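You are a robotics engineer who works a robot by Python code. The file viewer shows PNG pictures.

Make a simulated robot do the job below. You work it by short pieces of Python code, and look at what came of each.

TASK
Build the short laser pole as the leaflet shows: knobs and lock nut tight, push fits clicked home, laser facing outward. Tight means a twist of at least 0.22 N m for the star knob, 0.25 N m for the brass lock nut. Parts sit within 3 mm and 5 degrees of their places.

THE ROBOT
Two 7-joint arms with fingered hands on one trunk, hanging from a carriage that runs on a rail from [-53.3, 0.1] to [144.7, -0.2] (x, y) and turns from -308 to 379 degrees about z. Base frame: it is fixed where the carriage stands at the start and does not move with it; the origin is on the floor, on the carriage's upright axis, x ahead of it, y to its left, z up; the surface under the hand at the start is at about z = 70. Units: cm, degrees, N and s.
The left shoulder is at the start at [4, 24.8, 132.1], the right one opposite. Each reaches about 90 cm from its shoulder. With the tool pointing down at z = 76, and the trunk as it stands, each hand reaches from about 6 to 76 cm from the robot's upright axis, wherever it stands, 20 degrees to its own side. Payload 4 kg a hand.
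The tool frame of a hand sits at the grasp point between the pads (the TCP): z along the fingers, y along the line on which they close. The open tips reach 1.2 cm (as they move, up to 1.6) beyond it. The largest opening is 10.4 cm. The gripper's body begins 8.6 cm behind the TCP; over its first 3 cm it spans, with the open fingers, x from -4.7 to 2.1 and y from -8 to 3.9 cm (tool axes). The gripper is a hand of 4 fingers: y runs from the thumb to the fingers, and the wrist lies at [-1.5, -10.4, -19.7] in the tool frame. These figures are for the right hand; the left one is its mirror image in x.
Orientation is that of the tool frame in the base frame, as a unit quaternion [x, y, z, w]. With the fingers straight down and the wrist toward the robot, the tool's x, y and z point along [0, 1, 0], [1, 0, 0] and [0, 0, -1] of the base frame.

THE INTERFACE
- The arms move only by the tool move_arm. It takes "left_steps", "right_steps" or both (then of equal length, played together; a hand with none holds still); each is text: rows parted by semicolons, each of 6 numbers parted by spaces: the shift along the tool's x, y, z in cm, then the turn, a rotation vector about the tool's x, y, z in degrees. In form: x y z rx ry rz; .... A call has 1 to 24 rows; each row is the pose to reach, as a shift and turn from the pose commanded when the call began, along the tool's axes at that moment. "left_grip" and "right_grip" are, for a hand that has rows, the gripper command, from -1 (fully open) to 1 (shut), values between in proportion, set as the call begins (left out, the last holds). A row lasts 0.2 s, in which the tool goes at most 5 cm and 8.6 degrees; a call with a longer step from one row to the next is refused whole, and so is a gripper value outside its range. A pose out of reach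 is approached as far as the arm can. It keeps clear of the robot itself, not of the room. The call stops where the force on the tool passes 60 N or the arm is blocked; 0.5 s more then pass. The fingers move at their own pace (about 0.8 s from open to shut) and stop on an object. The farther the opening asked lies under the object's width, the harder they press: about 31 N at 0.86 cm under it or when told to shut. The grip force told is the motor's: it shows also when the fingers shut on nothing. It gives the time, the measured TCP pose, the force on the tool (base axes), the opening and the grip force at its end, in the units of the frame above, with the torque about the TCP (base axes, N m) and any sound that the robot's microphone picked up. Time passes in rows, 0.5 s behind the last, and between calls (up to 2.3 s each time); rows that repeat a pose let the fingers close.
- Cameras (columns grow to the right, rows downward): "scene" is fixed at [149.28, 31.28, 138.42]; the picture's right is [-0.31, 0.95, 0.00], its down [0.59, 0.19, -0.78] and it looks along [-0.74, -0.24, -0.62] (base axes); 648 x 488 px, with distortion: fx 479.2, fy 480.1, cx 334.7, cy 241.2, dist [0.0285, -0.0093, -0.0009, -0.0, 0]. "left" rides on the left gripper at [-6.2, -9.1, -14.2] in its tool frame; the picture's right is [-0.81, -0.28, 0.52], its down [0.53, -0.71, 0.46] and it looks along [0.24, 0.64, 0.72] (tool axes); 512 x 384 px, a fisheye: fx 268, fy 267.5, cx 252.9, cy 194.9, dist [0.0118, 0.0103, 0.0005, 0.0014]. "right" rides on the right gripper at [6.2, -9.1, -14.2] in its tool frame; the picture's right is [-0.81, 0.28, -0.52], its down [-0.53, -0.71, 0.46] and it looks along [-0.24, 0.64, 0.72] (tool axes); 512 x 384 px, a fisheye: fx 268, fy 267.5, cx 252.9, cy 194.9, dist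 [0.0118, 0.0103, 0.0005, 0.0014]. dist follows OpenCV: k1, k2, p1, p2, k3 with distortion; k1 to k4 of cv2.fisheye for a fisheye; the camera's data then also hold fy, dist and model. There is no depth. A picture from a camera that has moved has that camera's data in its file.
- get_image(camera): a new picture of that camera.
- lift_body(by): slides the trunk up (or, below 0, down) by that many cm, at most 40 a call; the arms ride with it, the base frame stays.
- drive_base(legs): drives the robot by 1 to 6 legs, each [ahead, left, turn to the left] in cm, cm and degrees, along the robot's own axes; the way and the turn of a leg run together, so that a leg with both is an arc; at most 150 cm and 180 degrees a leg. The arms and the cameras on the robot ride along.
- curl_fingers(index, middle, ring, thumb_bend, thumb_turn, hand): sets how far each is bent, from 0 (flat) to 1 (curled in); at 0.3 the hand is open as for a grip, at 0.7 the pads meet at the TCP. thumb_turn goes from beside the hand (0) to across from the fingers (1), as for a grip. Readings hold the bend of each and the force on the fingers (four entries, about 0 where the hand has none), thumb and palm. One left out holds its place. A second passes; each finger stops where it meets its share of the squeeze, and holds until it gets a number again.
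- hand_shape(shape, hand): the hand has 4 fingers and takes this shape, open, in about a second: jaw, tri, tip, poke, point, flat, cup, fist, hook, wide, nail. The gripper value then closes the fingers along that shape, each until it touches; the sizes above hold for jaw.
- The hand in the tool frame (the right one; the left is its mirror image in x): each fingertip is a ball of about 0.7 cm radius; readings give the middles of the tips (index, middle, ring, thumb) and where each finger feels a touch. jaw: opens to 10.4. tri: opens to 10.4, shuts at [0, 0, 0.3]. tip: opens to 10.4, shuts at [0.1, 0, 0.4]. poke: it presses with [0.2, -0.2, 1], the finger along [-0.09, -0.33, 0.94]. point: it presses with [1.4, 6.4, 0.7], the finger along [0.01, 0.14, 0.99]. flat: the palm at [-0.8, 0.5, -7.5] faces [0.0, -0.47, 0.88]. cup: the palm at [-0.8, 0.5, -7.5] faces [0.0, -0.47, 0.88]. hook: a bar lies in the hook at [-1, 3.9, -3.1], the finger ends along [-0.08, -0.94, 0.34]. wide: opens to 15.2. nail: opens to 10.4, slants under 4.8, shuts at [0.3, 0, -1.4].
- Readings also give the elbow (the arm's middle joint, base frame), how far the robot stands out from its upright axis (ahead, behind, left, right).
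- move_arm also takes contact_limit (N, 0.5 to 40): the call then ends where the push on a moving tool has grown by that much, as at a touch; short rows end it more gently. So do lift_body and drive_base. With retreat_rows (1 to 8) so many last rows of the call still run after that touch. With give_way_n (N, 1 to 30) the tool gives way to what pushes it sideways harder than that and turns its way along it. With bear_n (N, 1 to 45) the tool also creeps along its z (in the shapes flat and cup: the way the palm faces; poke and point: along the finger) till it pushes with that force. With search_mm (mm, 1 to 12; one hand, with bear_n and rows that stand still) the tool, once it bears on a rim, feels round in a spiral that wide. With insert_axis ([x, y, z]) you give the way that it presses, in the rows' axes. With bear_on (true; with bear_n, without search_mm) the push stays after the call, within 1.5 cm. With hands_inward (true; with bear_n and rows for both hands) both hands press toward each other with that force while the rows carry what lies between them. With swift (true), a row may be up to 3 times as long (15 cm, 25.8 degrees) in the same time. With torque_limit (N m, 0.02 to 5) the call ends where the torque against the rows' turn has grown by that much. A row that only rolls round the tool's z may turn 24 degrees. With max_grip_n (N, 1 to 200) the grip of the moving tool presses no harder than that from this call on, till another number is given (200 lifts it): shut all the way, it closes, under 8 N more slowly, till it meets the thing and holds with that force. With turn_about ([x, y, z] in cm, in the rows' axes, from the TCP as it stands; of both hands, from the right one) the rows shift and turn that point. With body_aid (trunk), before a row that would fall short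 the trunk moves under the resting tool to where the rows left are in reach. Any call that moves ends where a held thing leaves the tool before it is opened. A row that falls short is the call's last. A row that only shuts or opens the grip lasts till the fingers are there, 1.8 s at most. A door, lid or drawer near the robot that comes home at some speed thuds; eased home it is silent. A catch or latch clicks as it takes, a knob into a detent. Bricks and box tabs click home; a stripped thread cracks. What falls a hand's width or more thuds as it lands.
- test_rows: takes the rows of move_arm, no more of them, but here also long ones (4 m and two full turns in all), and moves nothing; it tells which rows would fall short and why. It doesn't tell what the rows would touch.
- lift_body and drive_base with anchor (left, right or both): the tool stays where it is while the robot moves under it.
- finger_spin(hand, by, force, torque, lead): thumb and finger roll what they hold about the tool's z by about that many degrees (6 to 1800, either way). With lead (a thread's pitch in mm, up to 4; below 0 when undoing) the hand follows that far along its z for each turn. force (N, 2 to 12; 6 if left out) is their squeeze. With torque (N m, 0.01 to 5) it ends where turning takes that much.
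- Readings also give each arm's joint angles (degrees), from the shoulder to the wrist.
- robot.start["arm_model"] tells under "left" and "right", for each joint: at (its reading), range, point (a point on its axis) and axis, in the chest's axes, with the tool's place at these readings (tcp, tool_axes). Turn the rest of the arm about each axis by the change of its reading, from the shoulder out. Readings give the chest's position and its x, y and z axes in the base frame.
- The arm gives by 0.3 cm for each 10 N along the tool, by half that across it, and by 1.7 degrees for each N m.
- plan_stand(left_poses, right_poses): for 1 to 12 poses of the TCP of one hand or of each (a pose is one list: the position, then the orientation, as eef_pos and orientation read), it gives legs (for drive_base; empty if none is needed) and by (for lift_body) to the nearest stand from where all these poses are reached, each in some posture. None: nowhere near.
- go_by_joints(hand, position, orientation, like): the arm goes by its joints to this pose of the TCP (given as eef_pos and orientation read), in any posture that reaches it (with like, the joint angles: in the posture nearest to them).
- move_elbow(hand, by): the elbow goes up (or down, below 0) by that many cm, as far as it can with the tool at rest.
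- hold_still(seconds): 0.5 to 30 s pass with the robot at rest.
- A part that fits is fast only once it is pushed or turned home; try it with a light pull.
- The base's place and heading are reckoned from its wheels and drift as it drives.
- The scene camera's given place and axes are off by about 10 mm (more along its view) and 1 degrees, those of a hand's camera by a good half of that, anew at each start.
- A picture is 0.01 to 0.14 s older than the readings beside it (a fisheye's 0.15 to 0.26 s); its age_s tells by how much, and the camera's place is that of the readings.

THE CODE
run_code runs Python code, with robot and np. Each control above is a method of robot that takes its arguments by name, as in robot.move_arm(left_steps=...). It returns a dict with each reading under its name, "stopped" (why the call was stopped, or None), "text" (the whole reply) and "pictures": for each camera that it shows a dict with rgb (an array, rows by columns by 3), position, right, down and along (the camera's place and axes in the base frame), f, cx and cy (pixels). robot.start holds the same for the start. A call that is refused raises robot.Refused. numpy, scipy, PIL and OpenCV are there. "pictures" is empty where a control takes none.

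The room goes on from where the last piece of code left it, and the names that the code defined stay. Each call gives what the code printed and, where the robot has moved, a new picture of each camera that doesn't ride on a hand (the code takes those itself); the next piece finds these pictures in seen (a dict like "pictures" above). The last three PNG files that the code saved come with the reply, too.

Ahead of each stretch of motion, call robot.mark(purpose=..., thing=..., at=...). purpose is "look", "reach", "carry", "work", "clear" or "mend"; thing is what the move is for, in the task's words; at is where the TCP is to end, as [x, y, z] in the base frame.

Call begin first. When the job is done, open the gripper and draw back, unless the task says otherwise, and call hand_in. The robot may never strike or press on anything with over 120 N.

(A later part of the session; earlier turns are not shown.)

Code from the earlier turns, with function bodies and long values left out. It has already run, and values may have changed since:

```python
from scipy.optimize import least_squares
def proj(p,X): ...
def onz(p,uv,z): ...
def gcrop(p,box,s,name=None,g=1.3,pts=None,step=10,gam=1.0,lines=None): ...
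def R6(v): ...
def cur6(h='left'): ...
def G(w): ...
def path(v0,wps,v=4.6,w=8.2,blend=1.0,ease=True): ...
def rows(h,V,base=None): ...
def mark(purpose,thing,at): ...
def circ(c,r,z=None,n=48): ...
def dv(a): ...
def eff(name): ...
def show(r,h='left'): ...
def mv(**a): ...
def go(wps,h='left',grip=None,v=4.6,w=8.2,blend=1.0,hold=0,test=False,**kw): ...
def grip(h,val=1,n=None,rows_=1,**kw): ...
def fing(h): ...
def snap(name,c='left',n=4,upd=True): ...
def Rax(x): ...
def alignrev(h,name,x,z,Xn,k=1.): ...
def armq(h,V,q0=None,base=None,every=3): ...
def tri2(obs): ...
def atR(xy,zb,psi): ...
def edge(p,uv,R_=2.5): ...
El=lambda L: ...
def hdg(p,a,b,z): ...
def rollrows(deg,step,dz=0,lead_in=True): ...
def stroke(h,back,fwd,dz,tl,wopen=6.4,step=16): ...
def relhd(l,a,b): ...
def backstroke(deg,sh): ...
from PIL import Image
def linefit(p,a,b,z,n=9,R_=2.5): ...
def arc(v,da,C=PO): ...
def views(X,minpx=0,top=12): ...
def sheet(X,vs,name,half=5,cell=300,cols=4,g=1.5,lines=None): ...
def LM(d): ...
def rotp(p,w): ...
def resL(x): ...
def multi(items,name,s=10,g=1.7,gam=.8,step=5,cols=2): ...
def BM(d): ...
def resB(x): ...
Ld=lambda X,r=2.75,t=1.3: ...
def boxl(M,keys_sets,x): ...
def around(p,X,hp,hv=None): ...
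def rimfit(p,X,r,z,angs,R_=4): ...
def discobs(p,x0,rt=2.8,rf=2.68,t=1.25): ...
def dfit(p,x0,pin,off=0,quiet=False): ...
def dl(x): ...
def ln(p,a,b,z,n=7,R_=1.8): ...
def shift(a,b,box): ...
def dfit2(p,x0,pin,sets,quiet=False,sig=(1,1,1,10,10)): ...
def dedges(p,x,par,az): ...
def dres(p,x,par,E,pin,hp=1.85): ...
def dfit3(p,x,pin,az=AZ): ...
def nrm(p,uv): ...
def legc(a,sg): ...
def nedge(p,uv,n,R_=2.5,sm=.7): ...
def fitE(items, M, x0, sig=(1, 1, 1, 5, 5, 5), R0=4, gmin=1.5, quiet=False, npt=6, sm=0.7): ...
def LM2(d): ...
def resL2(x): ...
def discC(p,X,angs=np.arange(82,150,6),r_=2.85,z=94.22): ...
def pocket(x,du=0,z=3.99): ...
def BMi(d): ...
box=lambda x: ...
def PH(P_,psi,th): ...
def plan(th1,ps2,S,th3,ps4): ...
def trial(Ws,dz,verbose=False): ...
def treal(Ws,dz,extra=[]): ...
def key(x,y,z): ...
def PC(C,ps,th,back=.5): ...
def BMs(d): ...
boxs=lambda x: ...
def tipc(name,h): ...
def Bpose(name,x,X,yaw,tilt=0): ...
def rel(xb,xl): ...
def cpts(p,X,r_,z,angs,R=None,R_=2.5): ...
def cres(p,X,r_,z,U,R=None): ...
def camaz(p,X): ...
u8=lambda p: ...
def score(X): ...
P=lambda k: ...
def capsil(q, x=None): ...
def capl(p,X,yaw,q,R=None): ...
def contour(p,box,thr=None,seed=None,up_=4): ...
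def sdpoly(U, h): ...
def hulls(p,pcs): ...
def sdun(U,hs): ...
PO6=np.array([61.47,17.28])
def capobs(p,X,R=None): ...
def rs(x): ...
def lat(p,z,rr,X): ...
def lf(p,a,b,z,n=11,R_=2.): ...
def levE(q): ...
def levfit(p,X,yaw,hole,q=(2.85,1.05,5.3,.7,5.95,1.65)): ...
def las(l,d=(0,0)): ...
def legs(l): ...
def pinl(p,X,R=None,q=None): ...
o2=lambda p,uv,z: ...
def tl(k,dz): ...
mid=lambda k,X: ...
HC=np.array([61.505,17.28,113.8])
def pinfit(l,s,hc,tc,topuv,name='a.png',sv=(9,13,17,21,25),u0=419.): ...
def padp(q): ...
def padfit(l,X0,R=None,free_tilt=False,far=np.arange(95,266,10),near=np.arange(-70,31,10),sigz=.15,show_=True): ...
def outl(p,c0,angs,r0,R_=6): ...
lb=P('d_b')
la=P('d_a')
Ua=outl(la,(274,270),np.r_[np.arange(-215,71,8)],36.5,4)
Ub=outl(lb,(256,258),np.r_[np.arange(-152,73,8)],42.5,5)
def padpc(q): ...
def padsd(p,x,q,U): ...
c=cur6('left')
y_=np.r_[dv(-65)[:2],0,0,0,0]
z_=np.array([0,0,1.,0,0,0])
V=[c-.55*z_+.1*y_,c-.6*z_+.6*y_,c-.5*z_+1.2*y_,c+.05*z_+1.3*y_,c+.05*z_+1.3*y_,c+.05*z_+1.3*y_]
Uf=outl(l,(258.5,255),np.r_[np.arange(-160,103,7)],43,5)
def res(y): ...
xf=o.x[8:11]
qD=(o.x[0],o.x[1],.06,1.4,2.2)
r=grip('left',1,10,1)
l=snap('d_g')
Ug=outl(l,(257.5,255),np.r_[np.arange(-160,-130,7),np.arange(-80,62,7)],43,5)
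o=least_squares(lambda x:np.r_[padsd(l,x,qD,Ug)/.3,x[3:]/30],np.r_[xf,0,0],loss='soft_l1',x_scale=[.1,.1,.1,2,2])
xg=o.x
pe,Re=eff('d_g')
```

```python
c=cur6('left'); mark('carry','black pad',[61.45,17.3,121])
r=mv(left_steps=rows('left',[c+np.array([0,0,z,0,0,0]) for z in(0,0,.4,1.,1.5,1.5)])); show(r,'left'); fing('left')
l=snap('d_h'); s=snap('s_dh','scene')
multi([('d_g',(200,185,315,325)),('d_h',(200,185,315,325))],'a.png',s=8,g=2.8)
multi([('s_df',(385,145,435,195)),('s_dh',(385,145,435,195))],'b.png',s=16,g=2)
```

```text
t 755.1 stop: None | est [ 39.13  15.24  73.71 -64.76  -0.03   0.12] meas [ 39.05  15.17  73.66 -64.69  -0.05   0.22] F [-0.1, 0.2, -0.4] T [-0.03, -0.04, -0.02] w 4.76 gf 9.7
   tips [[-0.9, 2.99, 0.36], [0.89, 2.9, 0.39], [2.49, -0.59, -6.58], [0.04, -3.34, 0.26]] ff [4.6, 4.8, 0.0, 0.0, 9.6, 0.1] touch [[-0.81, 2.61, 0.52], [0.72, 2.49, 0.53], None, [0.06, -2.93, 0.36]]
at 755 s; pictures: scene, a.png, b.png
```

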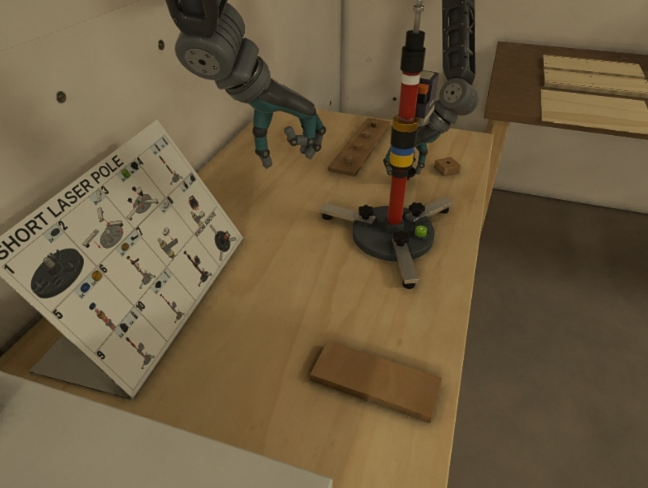

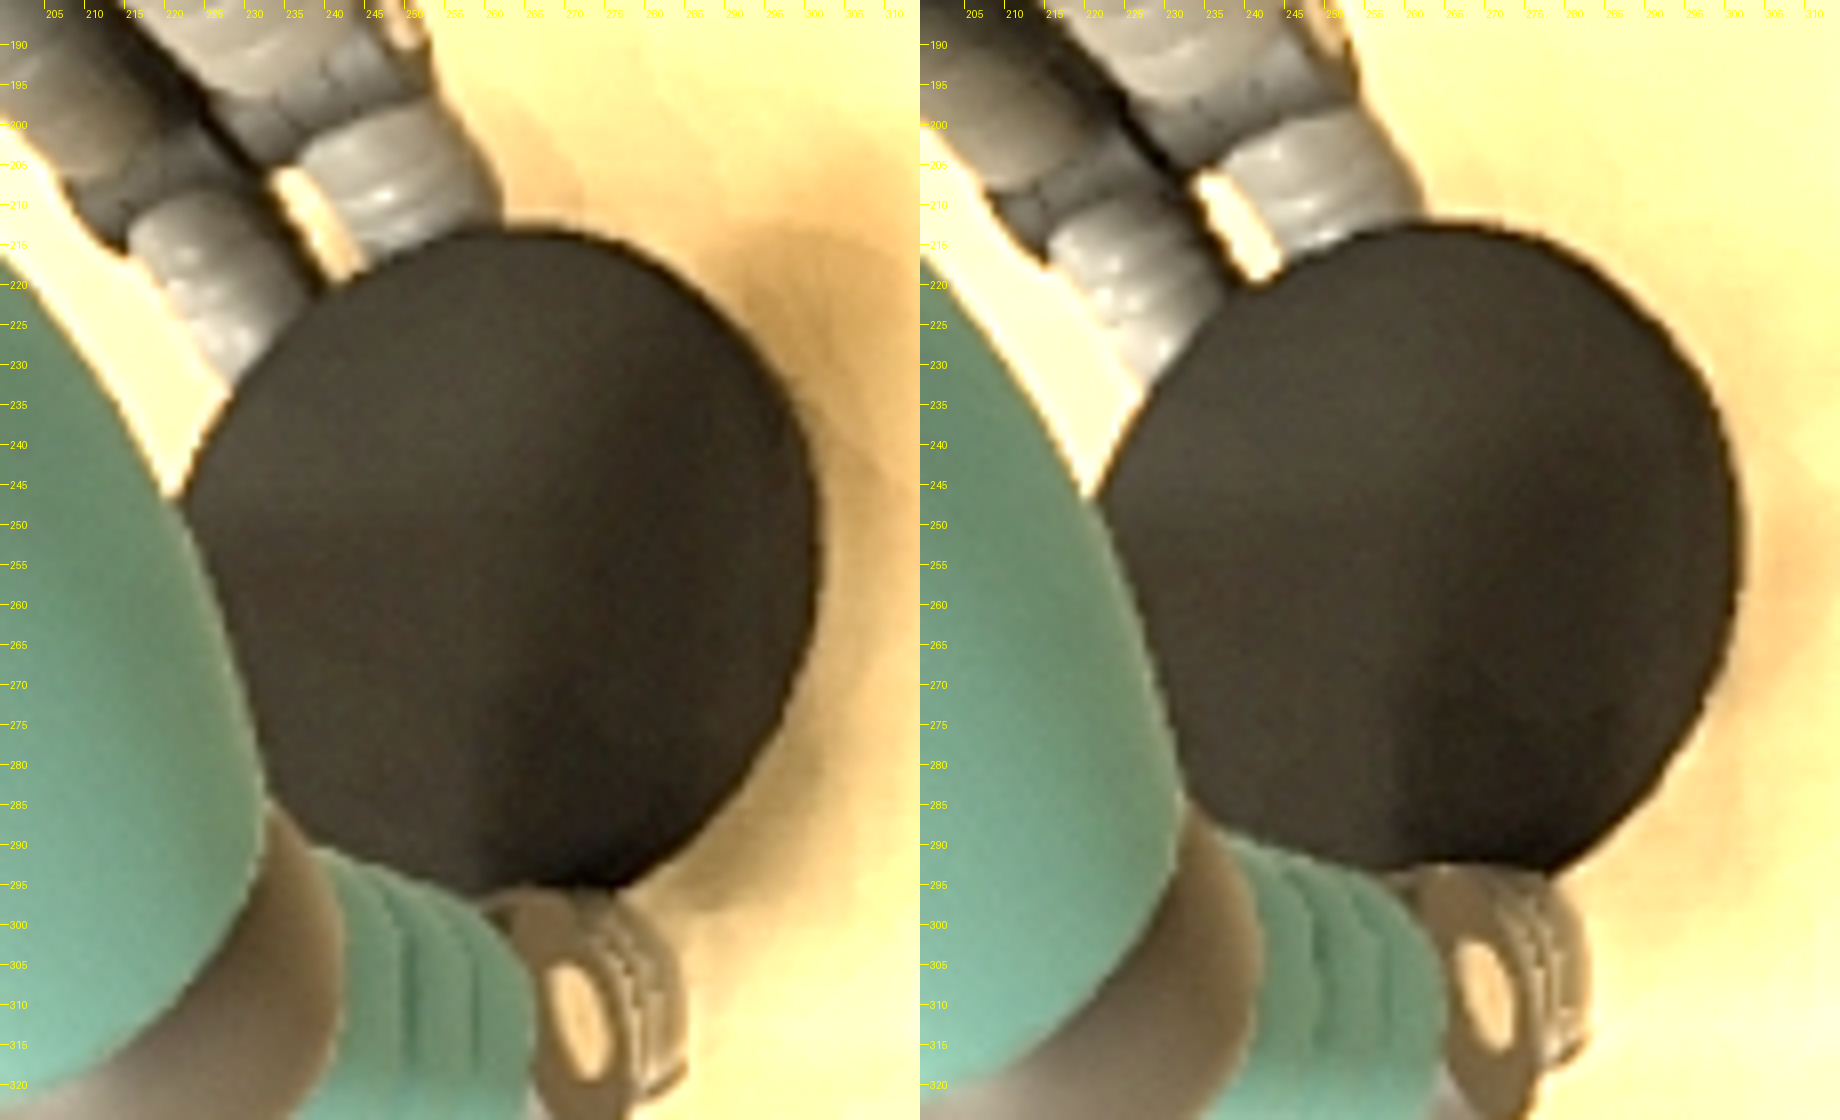

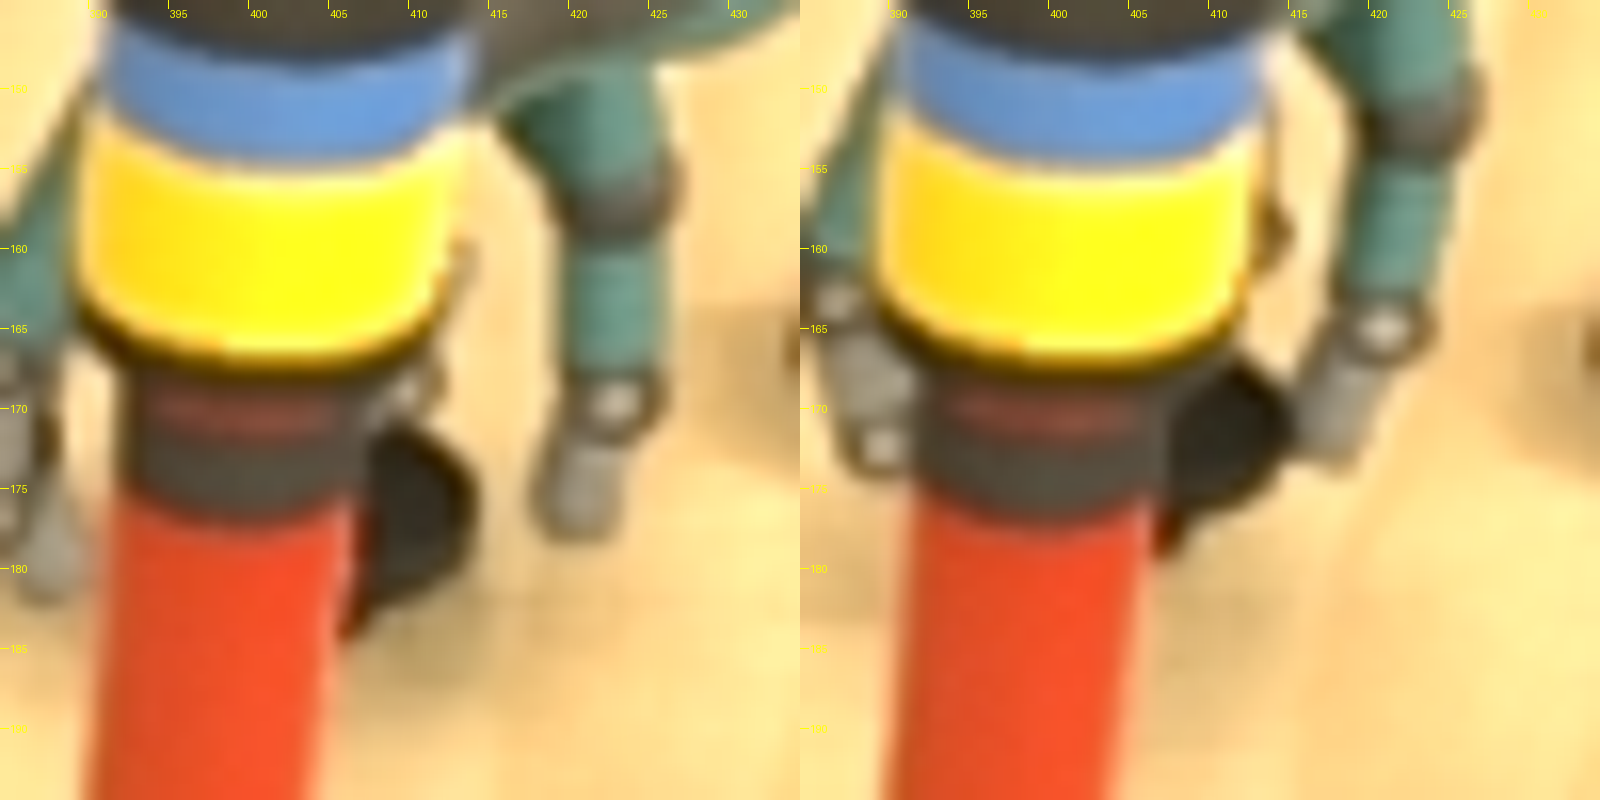

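```python
c=cur6('left')
r=go([[c[0]+.3,c[1],81.5,-65,0,0]],'left',v=1.6,hold=1); fing('left')
l=snap('d_i')
angs=np.r_[np.arange(-166,-148,6),np.arange(-80,56,7)]
def rad(k): 
    U=outl(P(k),(259,255),angs,43,5); return np.linalg.norm(U-[259,255],axis=1)
print((rad('d_i')-rad('d_h')).round(1)); print((rad('d_h')-rad('d_g')).round(1))
```

```text
t 756.8 stop: None | est [ 39.42  15.26  81.5  -65.03  -0.04   0.01] meas [ 39.35  15.28  81.5  -65.27  -0.38   0.15] F [-0.3, 0.7, -0.1] T [0.02, -0.02, -0.04] w 4.76 gf 9.8
   tips [[-0.9, 2.99, 0.36], [0.89, 2.9, 0.39], [2.49, -0.37, -6.53], [0.04, -3.34, 0.26]] ff [4.7, 4.3, 0.1, 0.0, 9.5, 0.1] touch [[-0.8, 2.62, 0.5], [0.74, 2.36, 0.5], None, [0.02, -2.87, 0.5]]
[-0.2  0.   0.  -0.1 -0.1 -0.1 -0.1 -0.1  0.   0.   0.   0.   0.  -0.1 -0.1  0.   0.  -0.2  0.1  0.1  0.   0.   0. ]
[ 0.6  0.   0.   0.4  0.6  0.6  0.7  0.5  0.5  0.3  0.3  0.4  0.1  0.   0.1 -0.1 -0.2  0.  -0.3 -0.4 -0.6 -0.5 -0.7]
at 757 s; pictures: scene
```

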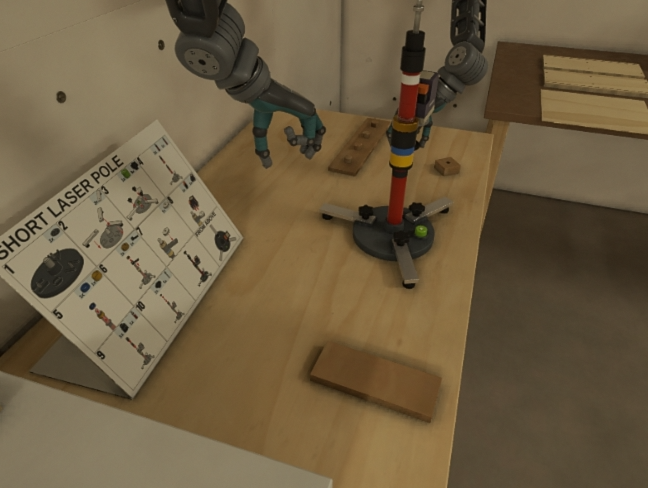

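```python
Ui=outl(l,(259,255),np.r_[-166,-160,-154,np.arange(-80,56,7)],43,5); pe,Re=eff('d_i')
o=least_squares(lambda x:np.r_[padsd(l,x,qD,Ui)/.3,x[3:]/1.5,(x[2]-pe[2]-.03)/.08],np.r_[pe,0,0],loss='soft_l1',x_scale=[.1,.1,.1,2,2]); xi=o.x; padT=Re.inv().apply(xi[:3]-pe); print(xi.round(2),np.sqrt(np.diag(np.linalg.inv(o.jac.T@o.jac))),(o.fun*.3).round(1),padT)
c=cur6('left'); ce=np.array([0,0,0,-65,0,0.]); ce[:3]=np.array([61.45,17.3,126])-R6(ce).apply(padT); print(ce)
W2=[[41,16,108,-65,0,0],[50,18,123,-65,0,0],[58,17.6,126.5,-65,0,0],ce]
go(W2+[ce-np.array([0,0,7,0,0,0])],'left',test=True); V=path(c,W2,3.6,8.2,1.0); armq('left',V,every=2)
```

```text
[39.2  15.26 81.53  0.52  0.08] [0.03 0.03 0.07 0.85 0.57] [-0.1 -0.1  0.2 -0.1 -0.2  0.1  0.1 -0.   0.1 -0.   0.2  0.  -0.2 -0.  -0.1 -0.   0.1  0.   0.  -0.  -0.  -0.1  0.   0.1  0.  -0.1] [-0.19 -0.08 -0.01]
[ 61.66  17.3  125.99 -65.     0.     0.  ]
15 rows: every row is in reach
[ 40.  15.  83. -65.  -0.   0.] q [  27.   32.  -94.   86.   75.  -56. -102.] err 0.0 el [  9.  18. 125.]
[ 40.  16.  90. -65.  -0.   0.] q [ 27.  38. -90. 101.  71. -64. -94.] err 0.0 el [  6.  18. 126.]
[ 40.  16.  97. -65.  -0.   0.] q [ 29.  42. -86. 114.  71. -70. -86.] err 0.0 el [  5.  18. 128.]
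[ 41.  16. 104. -65.  -0.   0.] q [ 33.  44. -84. 125.  74. -75. -79.] err 0.0 el [  3.  20. 130.]
[ 43.  16. 111. -65.  -0.   0.] q [ 40.  42. -82. 131.  79. -80. -70.] err 0.0 el [  5.  23. 131.]
[ 46.  17. 117. -65.   0.   0.] q [ 49.  34. -82. 132.  87. -81. -61.] err 0.0 el [  8.  27. 133.]
[ 50.  18. 123. -65.   0.   0.] q [ 59.  26. -81. 130.  95. -81. -53.] err 0.0 el [ 13.  32. 136.]
[ 57.  18. 126. -65.   0.   0.] q [ 66.  14. -82. 122.  99. -78. -48.] err 0.0 el [ 20.  35. 138.]
[ 62.  17. 126. -65.   0.   0.] q [ 69.   5. -84. 114.  99. -76. -47.] err 0.0 el [ 25.  35. 140.]
at 757 s; pictures: scene
```

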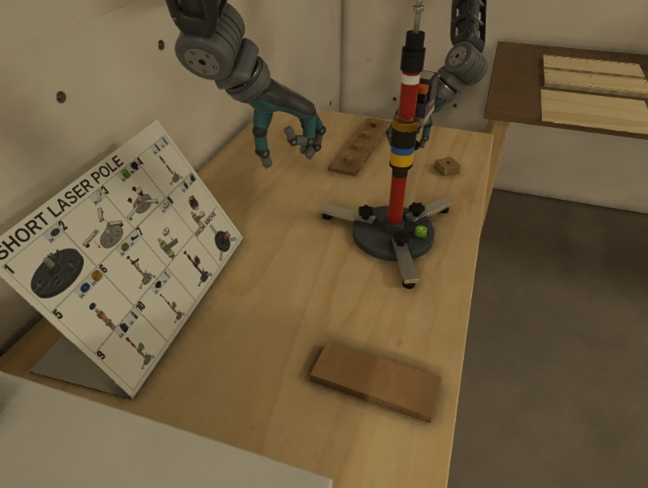

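```python
mark('carry','black pad',[61.66,17.3,120])
r=go(W2,'left',v=3.4,hold=3); fing('left')
l=snap('d_j'); s=snap('s_dj','scene'); print((rad('d_j')-rad('d_i')).round(1))
gcrop(l,(215,200,360,330),8,'a.png',g=2,gam=.85,step=5,lines=[proj(l,circ([61.45,17.3,113.8],1.5)),proj(l,circ([61.45,17.3,117.65],.85)),proj(l,circ([61.45,17.3,118.65],.48))])
```

```text
t 761.1 stop: None | est [ 61.67  17.31 125.99 -65.04  -0.02   0.01] meas [ 61.68  17.32 126.01 -65.27  -0.14   0.09] F [0.38, 0.19, -0.39] T [-0.02, -0.01, -0.01] w 4.71 gf 10.3
   tips [[-0.93, 2.98, 0.49], [0.87, 2.79, 0.41], [2.49, -0.37, -6.53], [0.01, -3.29, 0.3]] ff [4.9, 5.1, 0.1, 0.0, 9.3, 0.0] touch [[-0.71, 2.5, 0.49], [0.68, 2.42, 0.3], None, [0.01, -2.78, 0.38]]
[ 0.6  0.7  1.8 -1.7 -1.   2.9 -1.  -0.3 -0.4  0.   0.   0.3  0.8  0.9  0.8  0.9  1.   1.1  0.9  1.3  1.7  1.4  1.4]
at 761 s; pictures: scene, a.png
```

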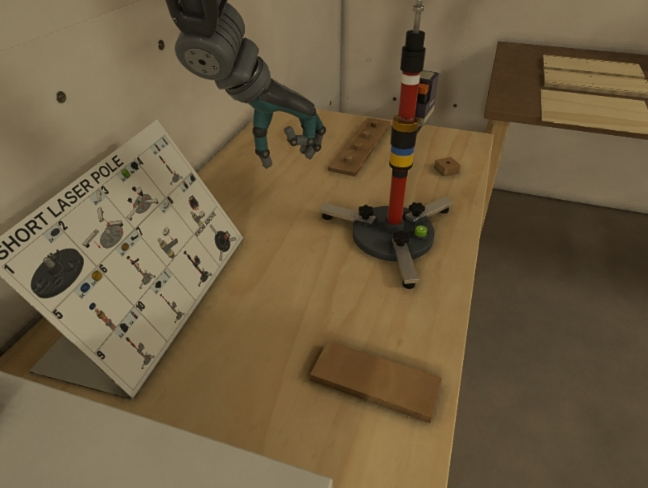

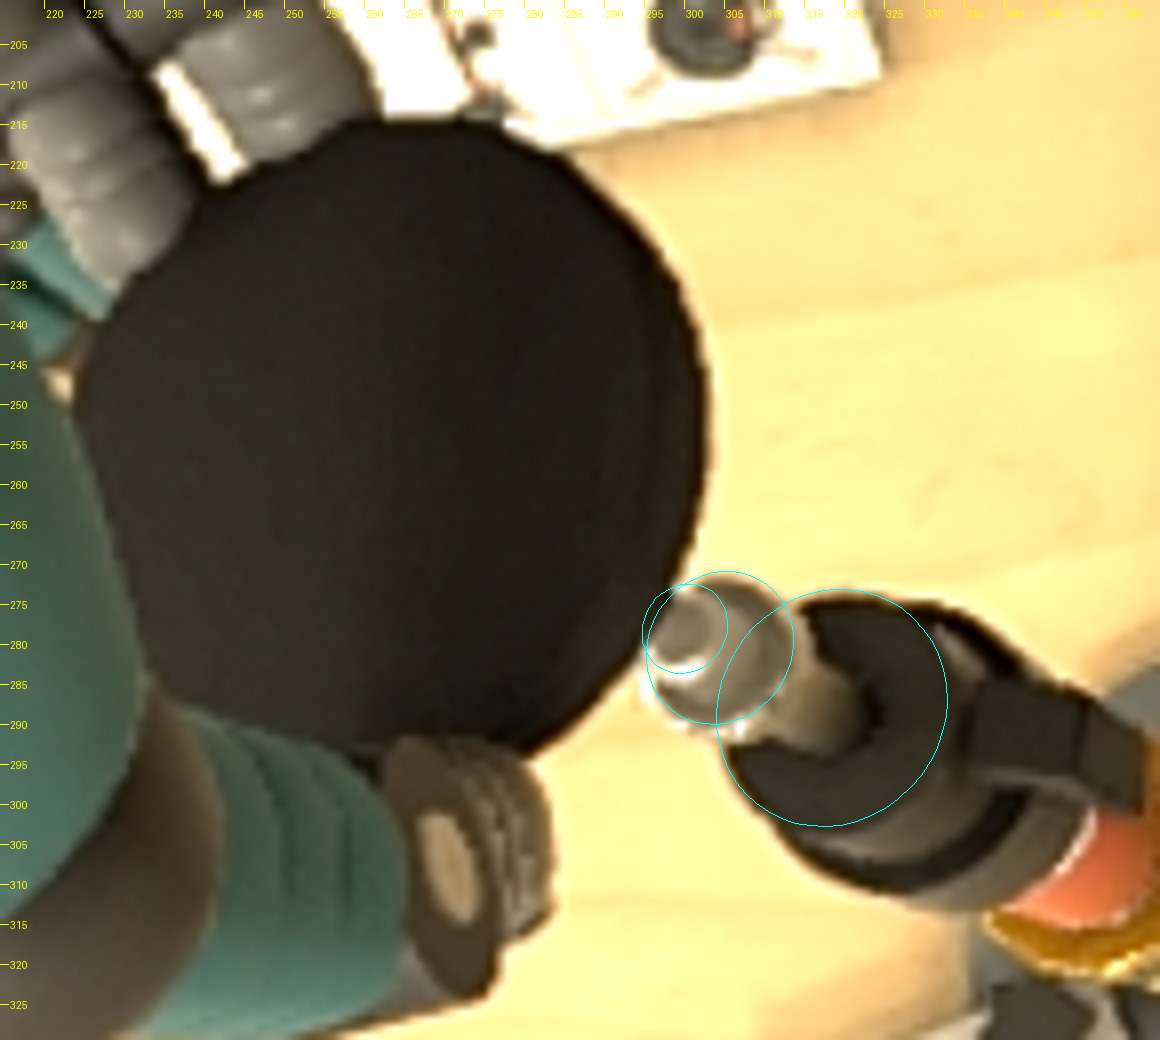

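```python
Uj=outl(l,(260,256),np.r_[-176,-170,-122,-118,np.arange(-86,24,6),48,53,57],42.5,3.5); pe,Re=eff('d_j')
def padpose(l,U,pe,z0=-.03,sz=.15,st=2.):
    o=least_squares(lambda x:np.r_[padsd(l,x,qD,U)/.3,x[3:]/st,(x[2]-pe[2]-z0)/sz],np.r_[pe,0,0],loss='soft_l1',x_scale=[.1,.1,.1,2,2]); print('pad',o.x.round(2),np.sqrt(np.diag(np.linalg.inv(o.jac.T@o.jac))),(o.fun*.3).round(1)); return o.x
xj=padpose(l,Uj,pe); print('tool',Re.inv().apply(xj[:3]-pe),padT)
az=camaz(l,HC)
c0=o2(l,(319.3,288.7),113.8); Ucap=cpts(l,c0,1.53,0,np.r_[np.arange(az+75,az+136,10),np.arange(az-115,az-54,10)],R_=2.5)
k0=o2(l,(304,281),117.65); Ucol=cpts(l,k0,.85,0,np.r_[np.arange(az+70,az+141,12),np.arange(az-120,az-59,12)],R_=2.)
for nm,U_,z,rr,X in(('cap',Ucap,113.8,1.53,c0),('collar',Ucol,117.65,.86,k0)):
    Q=onz(l,U_,z)[:,:2]; o=least_squares(lambda x:np.r_[np.linalg.norm(Q-x[:2],axis=1)-x[2],(x[2]-rr)*.3],[*X[:2],rr],loss='soft_l1',f_scale=.02); print(nm,X,o.x,o.fun.round(2))
print('top',o2(l,(299.8,278.3),118.65))
gcrop(l,(215,200,345,320),9,'a.png',g=2.2,gam=.85,step=5,pts=np.r_[Uj,Ucap,Ucol],lines=hulls(l,[xj[:3]+Rax(xj).apply(pc) for pc in padpc(qD)]))
gcrop(l,(290,266,338,308),22,'b.png',g=1.7,gam=.85,step=2)
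print([ (z,lat(s,z,rr,PO6)[0]) for z,rr in((118.1,.48),(117.35,.85),(116.5,.48),(115.5,.48),(114.6,.48),(112.7,1.5),(112.2,1.5),(109.5,2))])
```

```text
pad [ 61.45  17.37 125.89   0.89  -0.5 ] [0.05 0.04 0.11 1.05 0.83] [-0.8  0.6  4.7 -0.  -0.2 -0.4  0.1 -0.4 -0.4  0.3 -0.   0.2  0.2  0.1 -0.   0.2  0.1  0.  -0.1 -0.2 -0.   0.1 -0.3 -0.   0.1 -0.   0.1 -0.1 -0.1]
tool [-0.19 -0.13  0.09] [-0.19 -0.08 -0.01]
cap [ 61.34  17.39 113.8 ] [61.21 17.47  1.63] [ 0.11  0.03 -0.05 -0.03 -0.02  0.    0.03  0.01 -0.01 -0.03  0.08  0.1  -0.   -0.2   0.03]
collar [ 61.48  17.35 117.65] [61.46 17.34  0.83] [ 0.01 -0.01 -0.01 -0.01  0.01  0.01 -0.   -0.    0.   -0.   -0.    0.01 -0.01]
top [ 61.47  17.32 118.65]
[(118.1, array([-0.05,  0.51])), (117.35, array([-0.04,  0.91])), (116.5, array([-0.03,  0.5 ])), (115.5, array([-0.06,  0.51])), (114.6, array([-0.04,  0.49])), (112.7, array([-0.07,  1.55])), (112.2, array([-0.06,  1.54])), (109.5, array([-0.1 ,  1.99]))]
at 761 s; pictures: a.png, b.png
```

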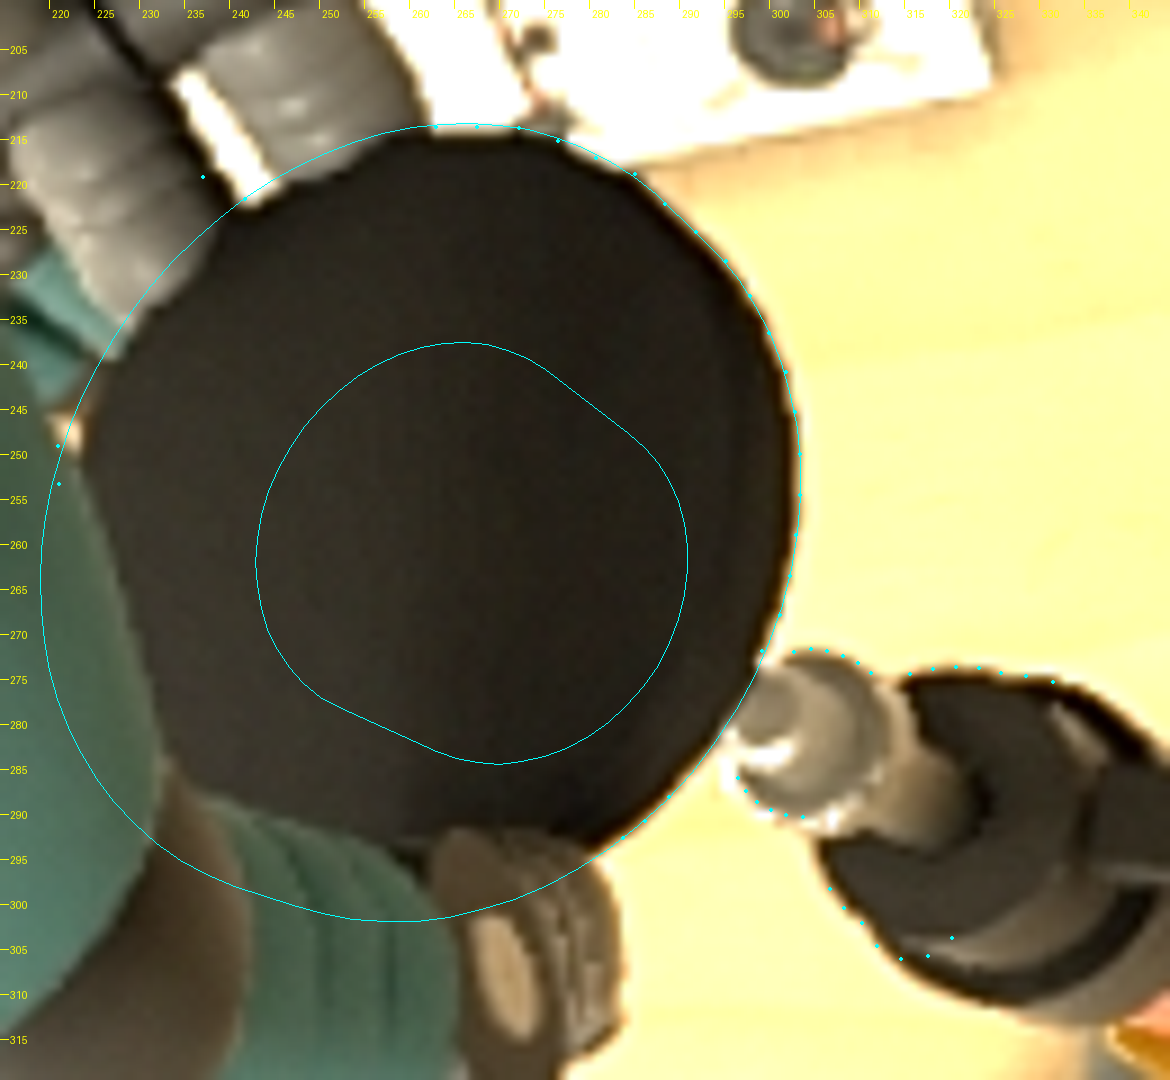

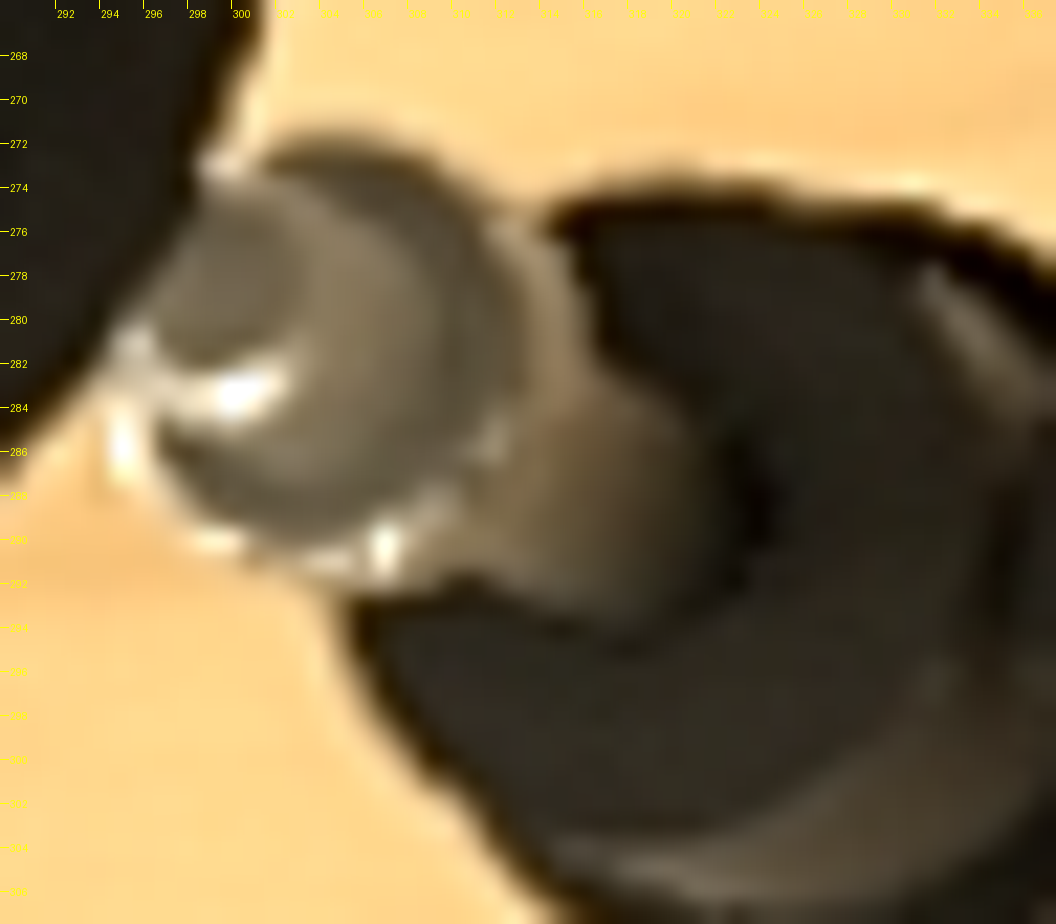

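```python
def padpts(l,x,angs,R_=2.):
    h=hulls(l,[x[:3]+Rax(x).apply(padpc(qD)[0])])[0]; c0=h[:-1].mean(0); U=[]
    for a in np.radians(angs):
        n=np.array([np.cos(a),np.sin(a)]); rr=np.linspace(30,55,251); d=sdpoly(c0+rr[:,None]*n,h); u=c0+rr[np.argmin(np.abs(d))]*n; U.append(nedge(l,u,n,R_)[0])
    return np.array(U)
Uj=np.r_[Uj[4:],[nedge(l,np.array(u,float),np.array(n)/np.linalg.norm(n),1.5)[0] for u,n in(((242.5,221.5),(-.5,-.87)),((250,218),(-.35,-.93)),((234,231),(-.68,-.73)),((226.5,239),(-.85,-.5)),((223.3,247.5),(-.96,-.27)))]]
xj=padpose(l,Uj,pe,z0=-.1,sz=.3,st=4); print('tool',Re.inv().apply(xj[:3]-pe),padT)
li=P('d_i'); Ui2=np.r_[Ui,[nedge(li,np.array(u,float),np.array(n)/np.linalg.norm(n),1.5)[0] for u,n in(((242,219.3),(-.5,-.87)),((249,216),(-.35,-.93)),((232.5,229),(-.68,-.73)))]]
xi=padpose(li,Ui2,eff('d_i')[0],z0=0,sz=.3,st=4); print('tool',eff('d_i')[1].inv().apply(xi[:3]-eff('d_i')[0]))
multi([('d_i',(210,200,315,305),hulls(li,[xi[:3]+Rax(xi).apply(padpc(qD)[0])])),('d_j',(210,200,315,305),hulls(l,[xj[:3]+Rax(xj).apply(padpc(qD)[0])]))],'a.png',s=9,g=2.4)
```

```text
pad [ 61.46  17.38 125.85   1.5    1.78] [0.06 0.05 0.14 1.16 0.85] [ 0.3 -0.   0.3 -0.2 -0.3  0.3 -0.   0.   0.  -0.1 -0.2  0.1  0.1  0.  -0.1 -0.1  0.1  0.2 -0.2 -0.   0.1 -0.1  0.4 -0.9 -0.7  0.2 -0.   0.1  0.1 -0. ]
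tool [-0.18 -0.13  0.12] [-0.19 -0.08 -0.01]
pad [39.23 15.24 81.46  0.   -0.32] [0.05 0.05 0.12 0.88 0.88] [-0.1 -0.1  0.2 -0.1 -0.2  0.1  0.1 -0.   0.1 -0.   0.2  0.  -0.1 -0.  -0.1 -0.   0.1  0.  -0.  -0.  -0.  -0.1  0.1 -0.   0.   0.1  0.  -0.  -0.1]
tool [-0.18 -0.05  0.05]
at 761 s; pictures: a.png
```

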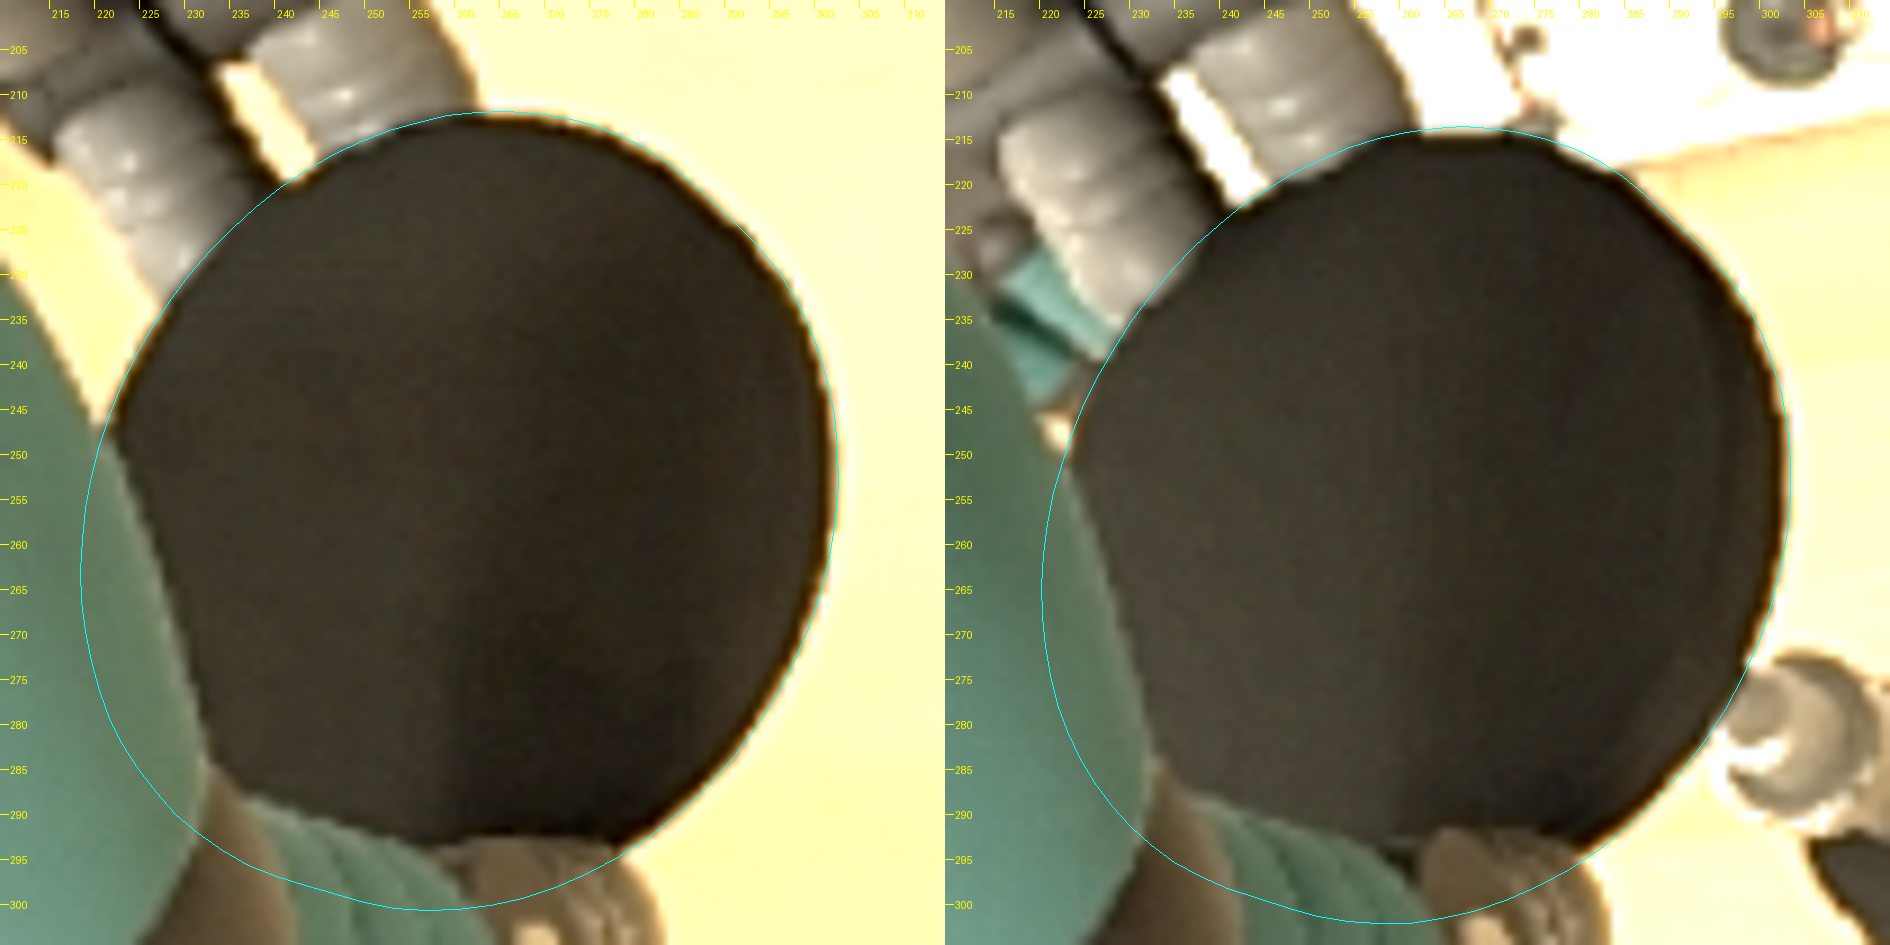

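```python
v=alignrev('left','d_j',xj,-2.2,[61.45,17.33,118.65+.35],k=.8); c=cur6('left'); print(v)
V=[c+(v-c)*np.array([a,a,b,a,a,a]) for a,b in((.4,.25),(.8,.55),(1,.8),(1,.95),(1,1),(1,1))]
r=mv(left_steps=rows('left',V)); show(r,'left'); fing('left')
l=snap('d_k'); s=snap('s_dk','scene'); pe,Re=eff('d_k')
x0=np.r_[pe+Re.apply(eff('d_j')[1].inv().apply(xj[:3]-eff('d_j')[0])),.3,.35]
Uk=padpts(l,x0,np.r_[-166,-156,-138,-122,-108,np.arange(-86,14,7),50,55]); xk=padpose(l,Uk,pe,z0=-.15,sz=.25,st=3); print('tool',Re.inv().apply(xk[:3]-pe))
a=gcrop(l,(215,200,345,320),8,None,g=2.6,gam=.85,step=5,pts=Uk,lines=hulls(l,[xk[:3]+Rax(xk).apply(padpc(qD)[0])])+[proj(l,circ([61.38,17.38,113.8],1.5)),proj(l,circ([61.38,17.38,111.15],2.))]); b=gcrop(s,(395,0,440,55),15,None,g=1.7,step=5)
im=Image.new('RGB',(1720,960)); im.paste(a,(0,0)); im.paste(b,(1045,0)); im.save('a.png')
```

```text
[ 61.68  17.28 121.33 -65.04  -1.26  -1.4 ]
t 762.4 stop: None | est [ 61.65  17.25 121.34 -65.07  -1.24  -1.43] meas [ 61.57  17.21 121.34 -65.27  -1.18  -1.55] F [0.7, 0.0, -0.2] T [-0.01, -0.02, 0.01] w 4.69 gf 10.3
   tips [[-0.93, 2.98, 0.49], [0.87, 2.79, 0.41], [2.49, -0.37, -6.53], [0.06, -3.4, 0.27]] ff [4.9, 5.0, 0.0, 0.0, 9.1, 0.0] touch [[-0.78, 2.52, 0.48], [0.75, 2.43, 0.43], None, [0.1, -2.72, 0.43]]
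pad [ 61.47  17.36 121.23   0.7    0.38] [0.06 0.06 0.13 1.07 0.85] [-0.1  0.5 -0.4  0.7 -0.3  0.1 -0.1 -0.2  0.  -0.1  0.1  0.1  0.2  0.1 -0.2  0.  -0.  -0.1  0.  -0.  -0.   0.   0.1  0.   0.1]
tool [-0.12 -0.17  0.1 ]
at 762 s; pictures: scene, a.png
```

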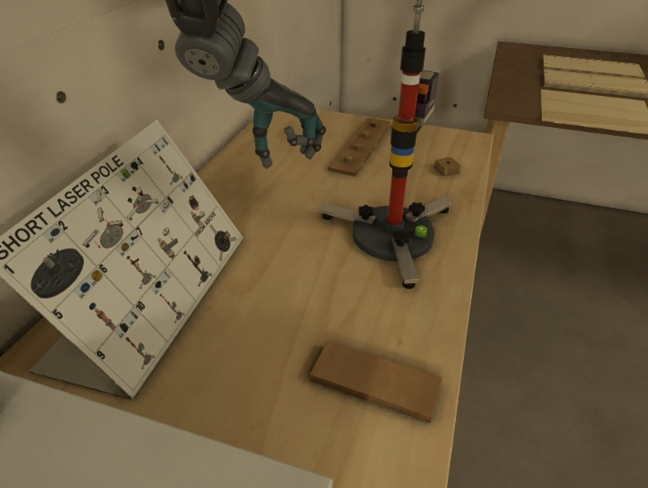

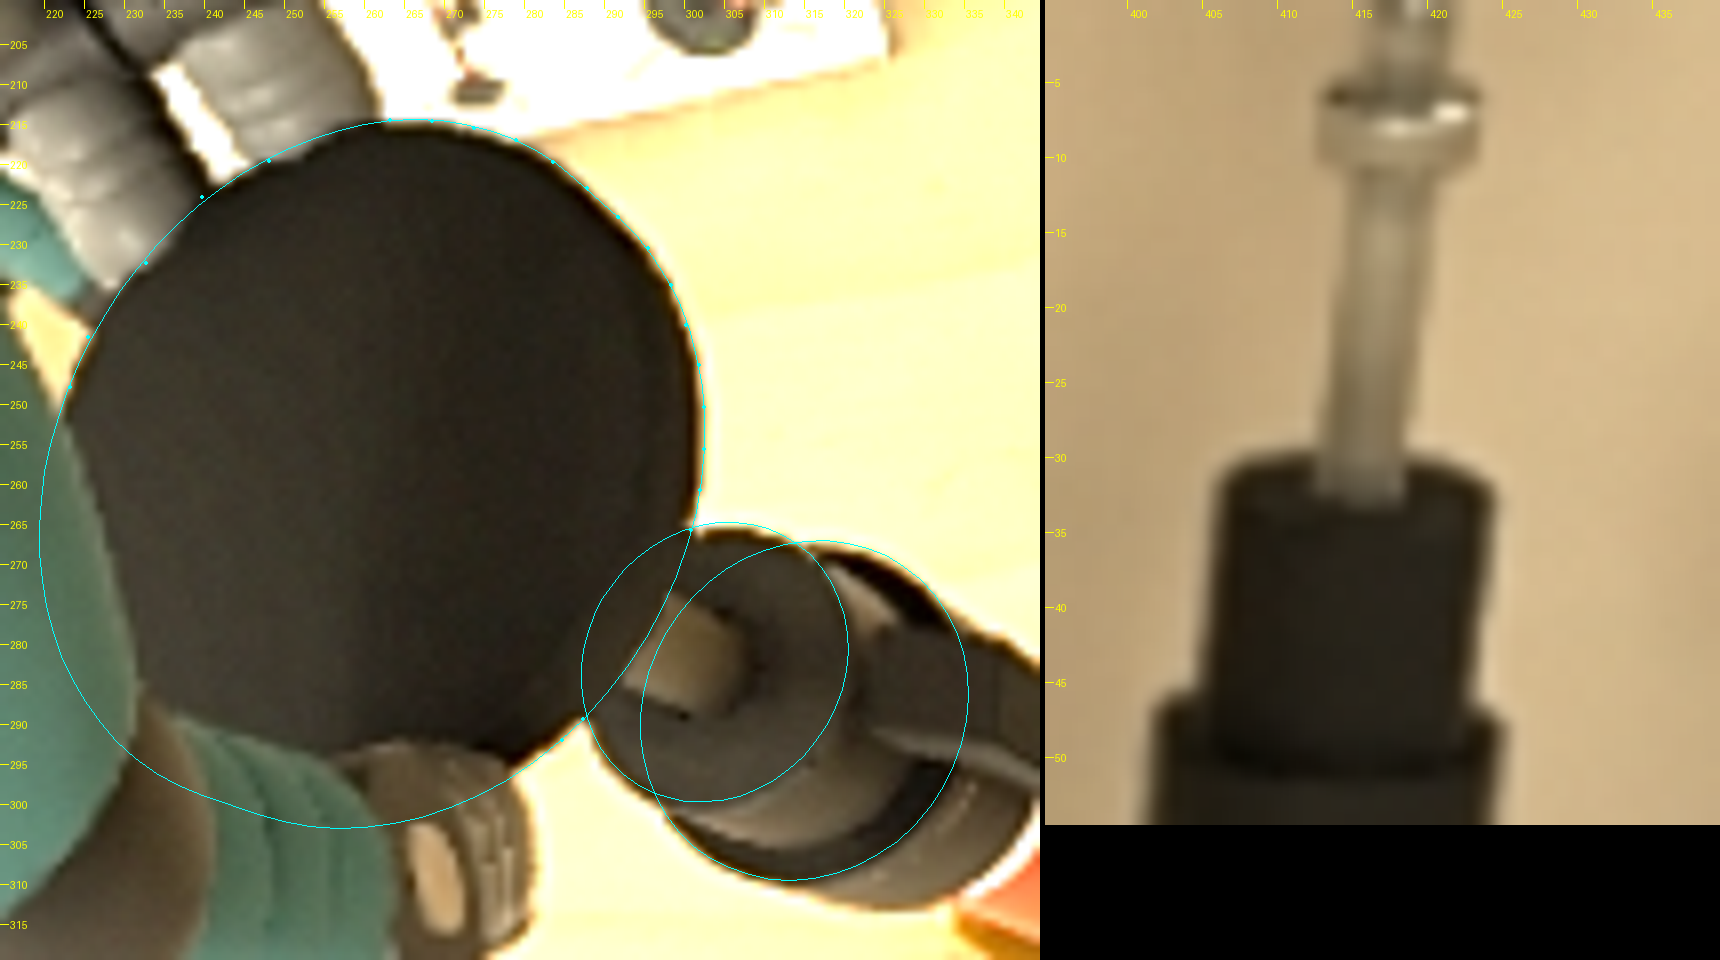

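```python
def capfit(l,X0,sel):
    X0=np.array(X0,float); pcs0=[np.r_[circ([0,0,0],2.03,n=72),circ([0,0,3.6],2.03,n=72)],np.r_[circ([0,0,3.6],1.53,n=72),circ([0,0,6.25],1.53,n=72)]]
    for it in range(2):
        hs=hulls(l,[X0+pc for pc in pcs0]); U=[]; c0=proj(l,X0+[0,0,3.6])[0]
        for a in np.radians(sel):
            n=np.array([np.cos(a),np.sin(a)]); rr=np.linspace(10,45,351); d=sdun(c0+rr[:,None]*n,hs); u=c0+rr[np.argmin(np.abs(d))]*n
            g=np.array([sdun(np.array([u+e]),hs)[0]-sdun(np.array([u-e]),hs)[0] for e in np.eye(2)*.3]); U.append(nedge(l,u,g/np.linalg.norm(g),2.2)[0])
        U=np.array(U); o=least_squares(lambda x:sdun(U,hulls(l,[np.r_[x,X0[2]]+pc for pc in pcs0]))/.3,X0[:2],loss='soft_l1',x_scale=.1); X0[:2]=o.x
    print('cap',o.x,np.sqrt(np.diag(np.linalg.inv(o.jac.T@o.jac))),(o.fun*.3).round(1)); return X0,U
sel=np.r_[np.arange(50,171,8),np.arange(-115,-54,8)]
cj,U1=capfit(P('d_j'),[61.36,17.4,107.55],sel); ck,U2=capfit(l,[61.4,17.42,107.55],sel)
pin_now=np.array([61.465,17.33])-cj[:2]+ck[:2]; bot=xk[:3]+Rax(xk).apply([0,0,-2.2]); print('pin top by d_j',pin_now,'cap',ck,'boss',bot)
a=gcrop(P('d_j'),(285,255,360,325),11,None,g=1.7,pts=U1); b=gcrop(l,(275,255,350,325),11,None,g=1.7,pts=U2); im=Image.new('RGB',(1660,770)); im.paste(a,(0,0)); im.paste(b,(830,0)); im.save('a.png')
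```

```text
cap [61.41 17.36] [0.02 0.01] [-0.2 -0.1 -0.1 -0.  -0.2 -0.5 -0.2 -0.2 -0.2 -0.2 -0.2 -0.1 -0.1  0.3  0.1  0.  -0.3 -0.1  0.1 -0.1 -0.4 -0.2 -0.4 -0.3]
cap [61.41 17.4 ] [0.02 0.01] [-0.5 -0.1 -0.5 -0.4 -0.2 -0.4 -0.2 -0.1 -0.3 -0.3 -0.5 -0.2  0.   0.4  0.2 -0.2 -0.7 -0.6 -0.4 -0.  -0.5 -0.6 -0.6 -0.6]
pin top by d_j [61.46 17.37] cap [ 61.41  17.4  107.55] boss [ 61.46  17.38 119.03]
at 762 s; pictures: a.png
```

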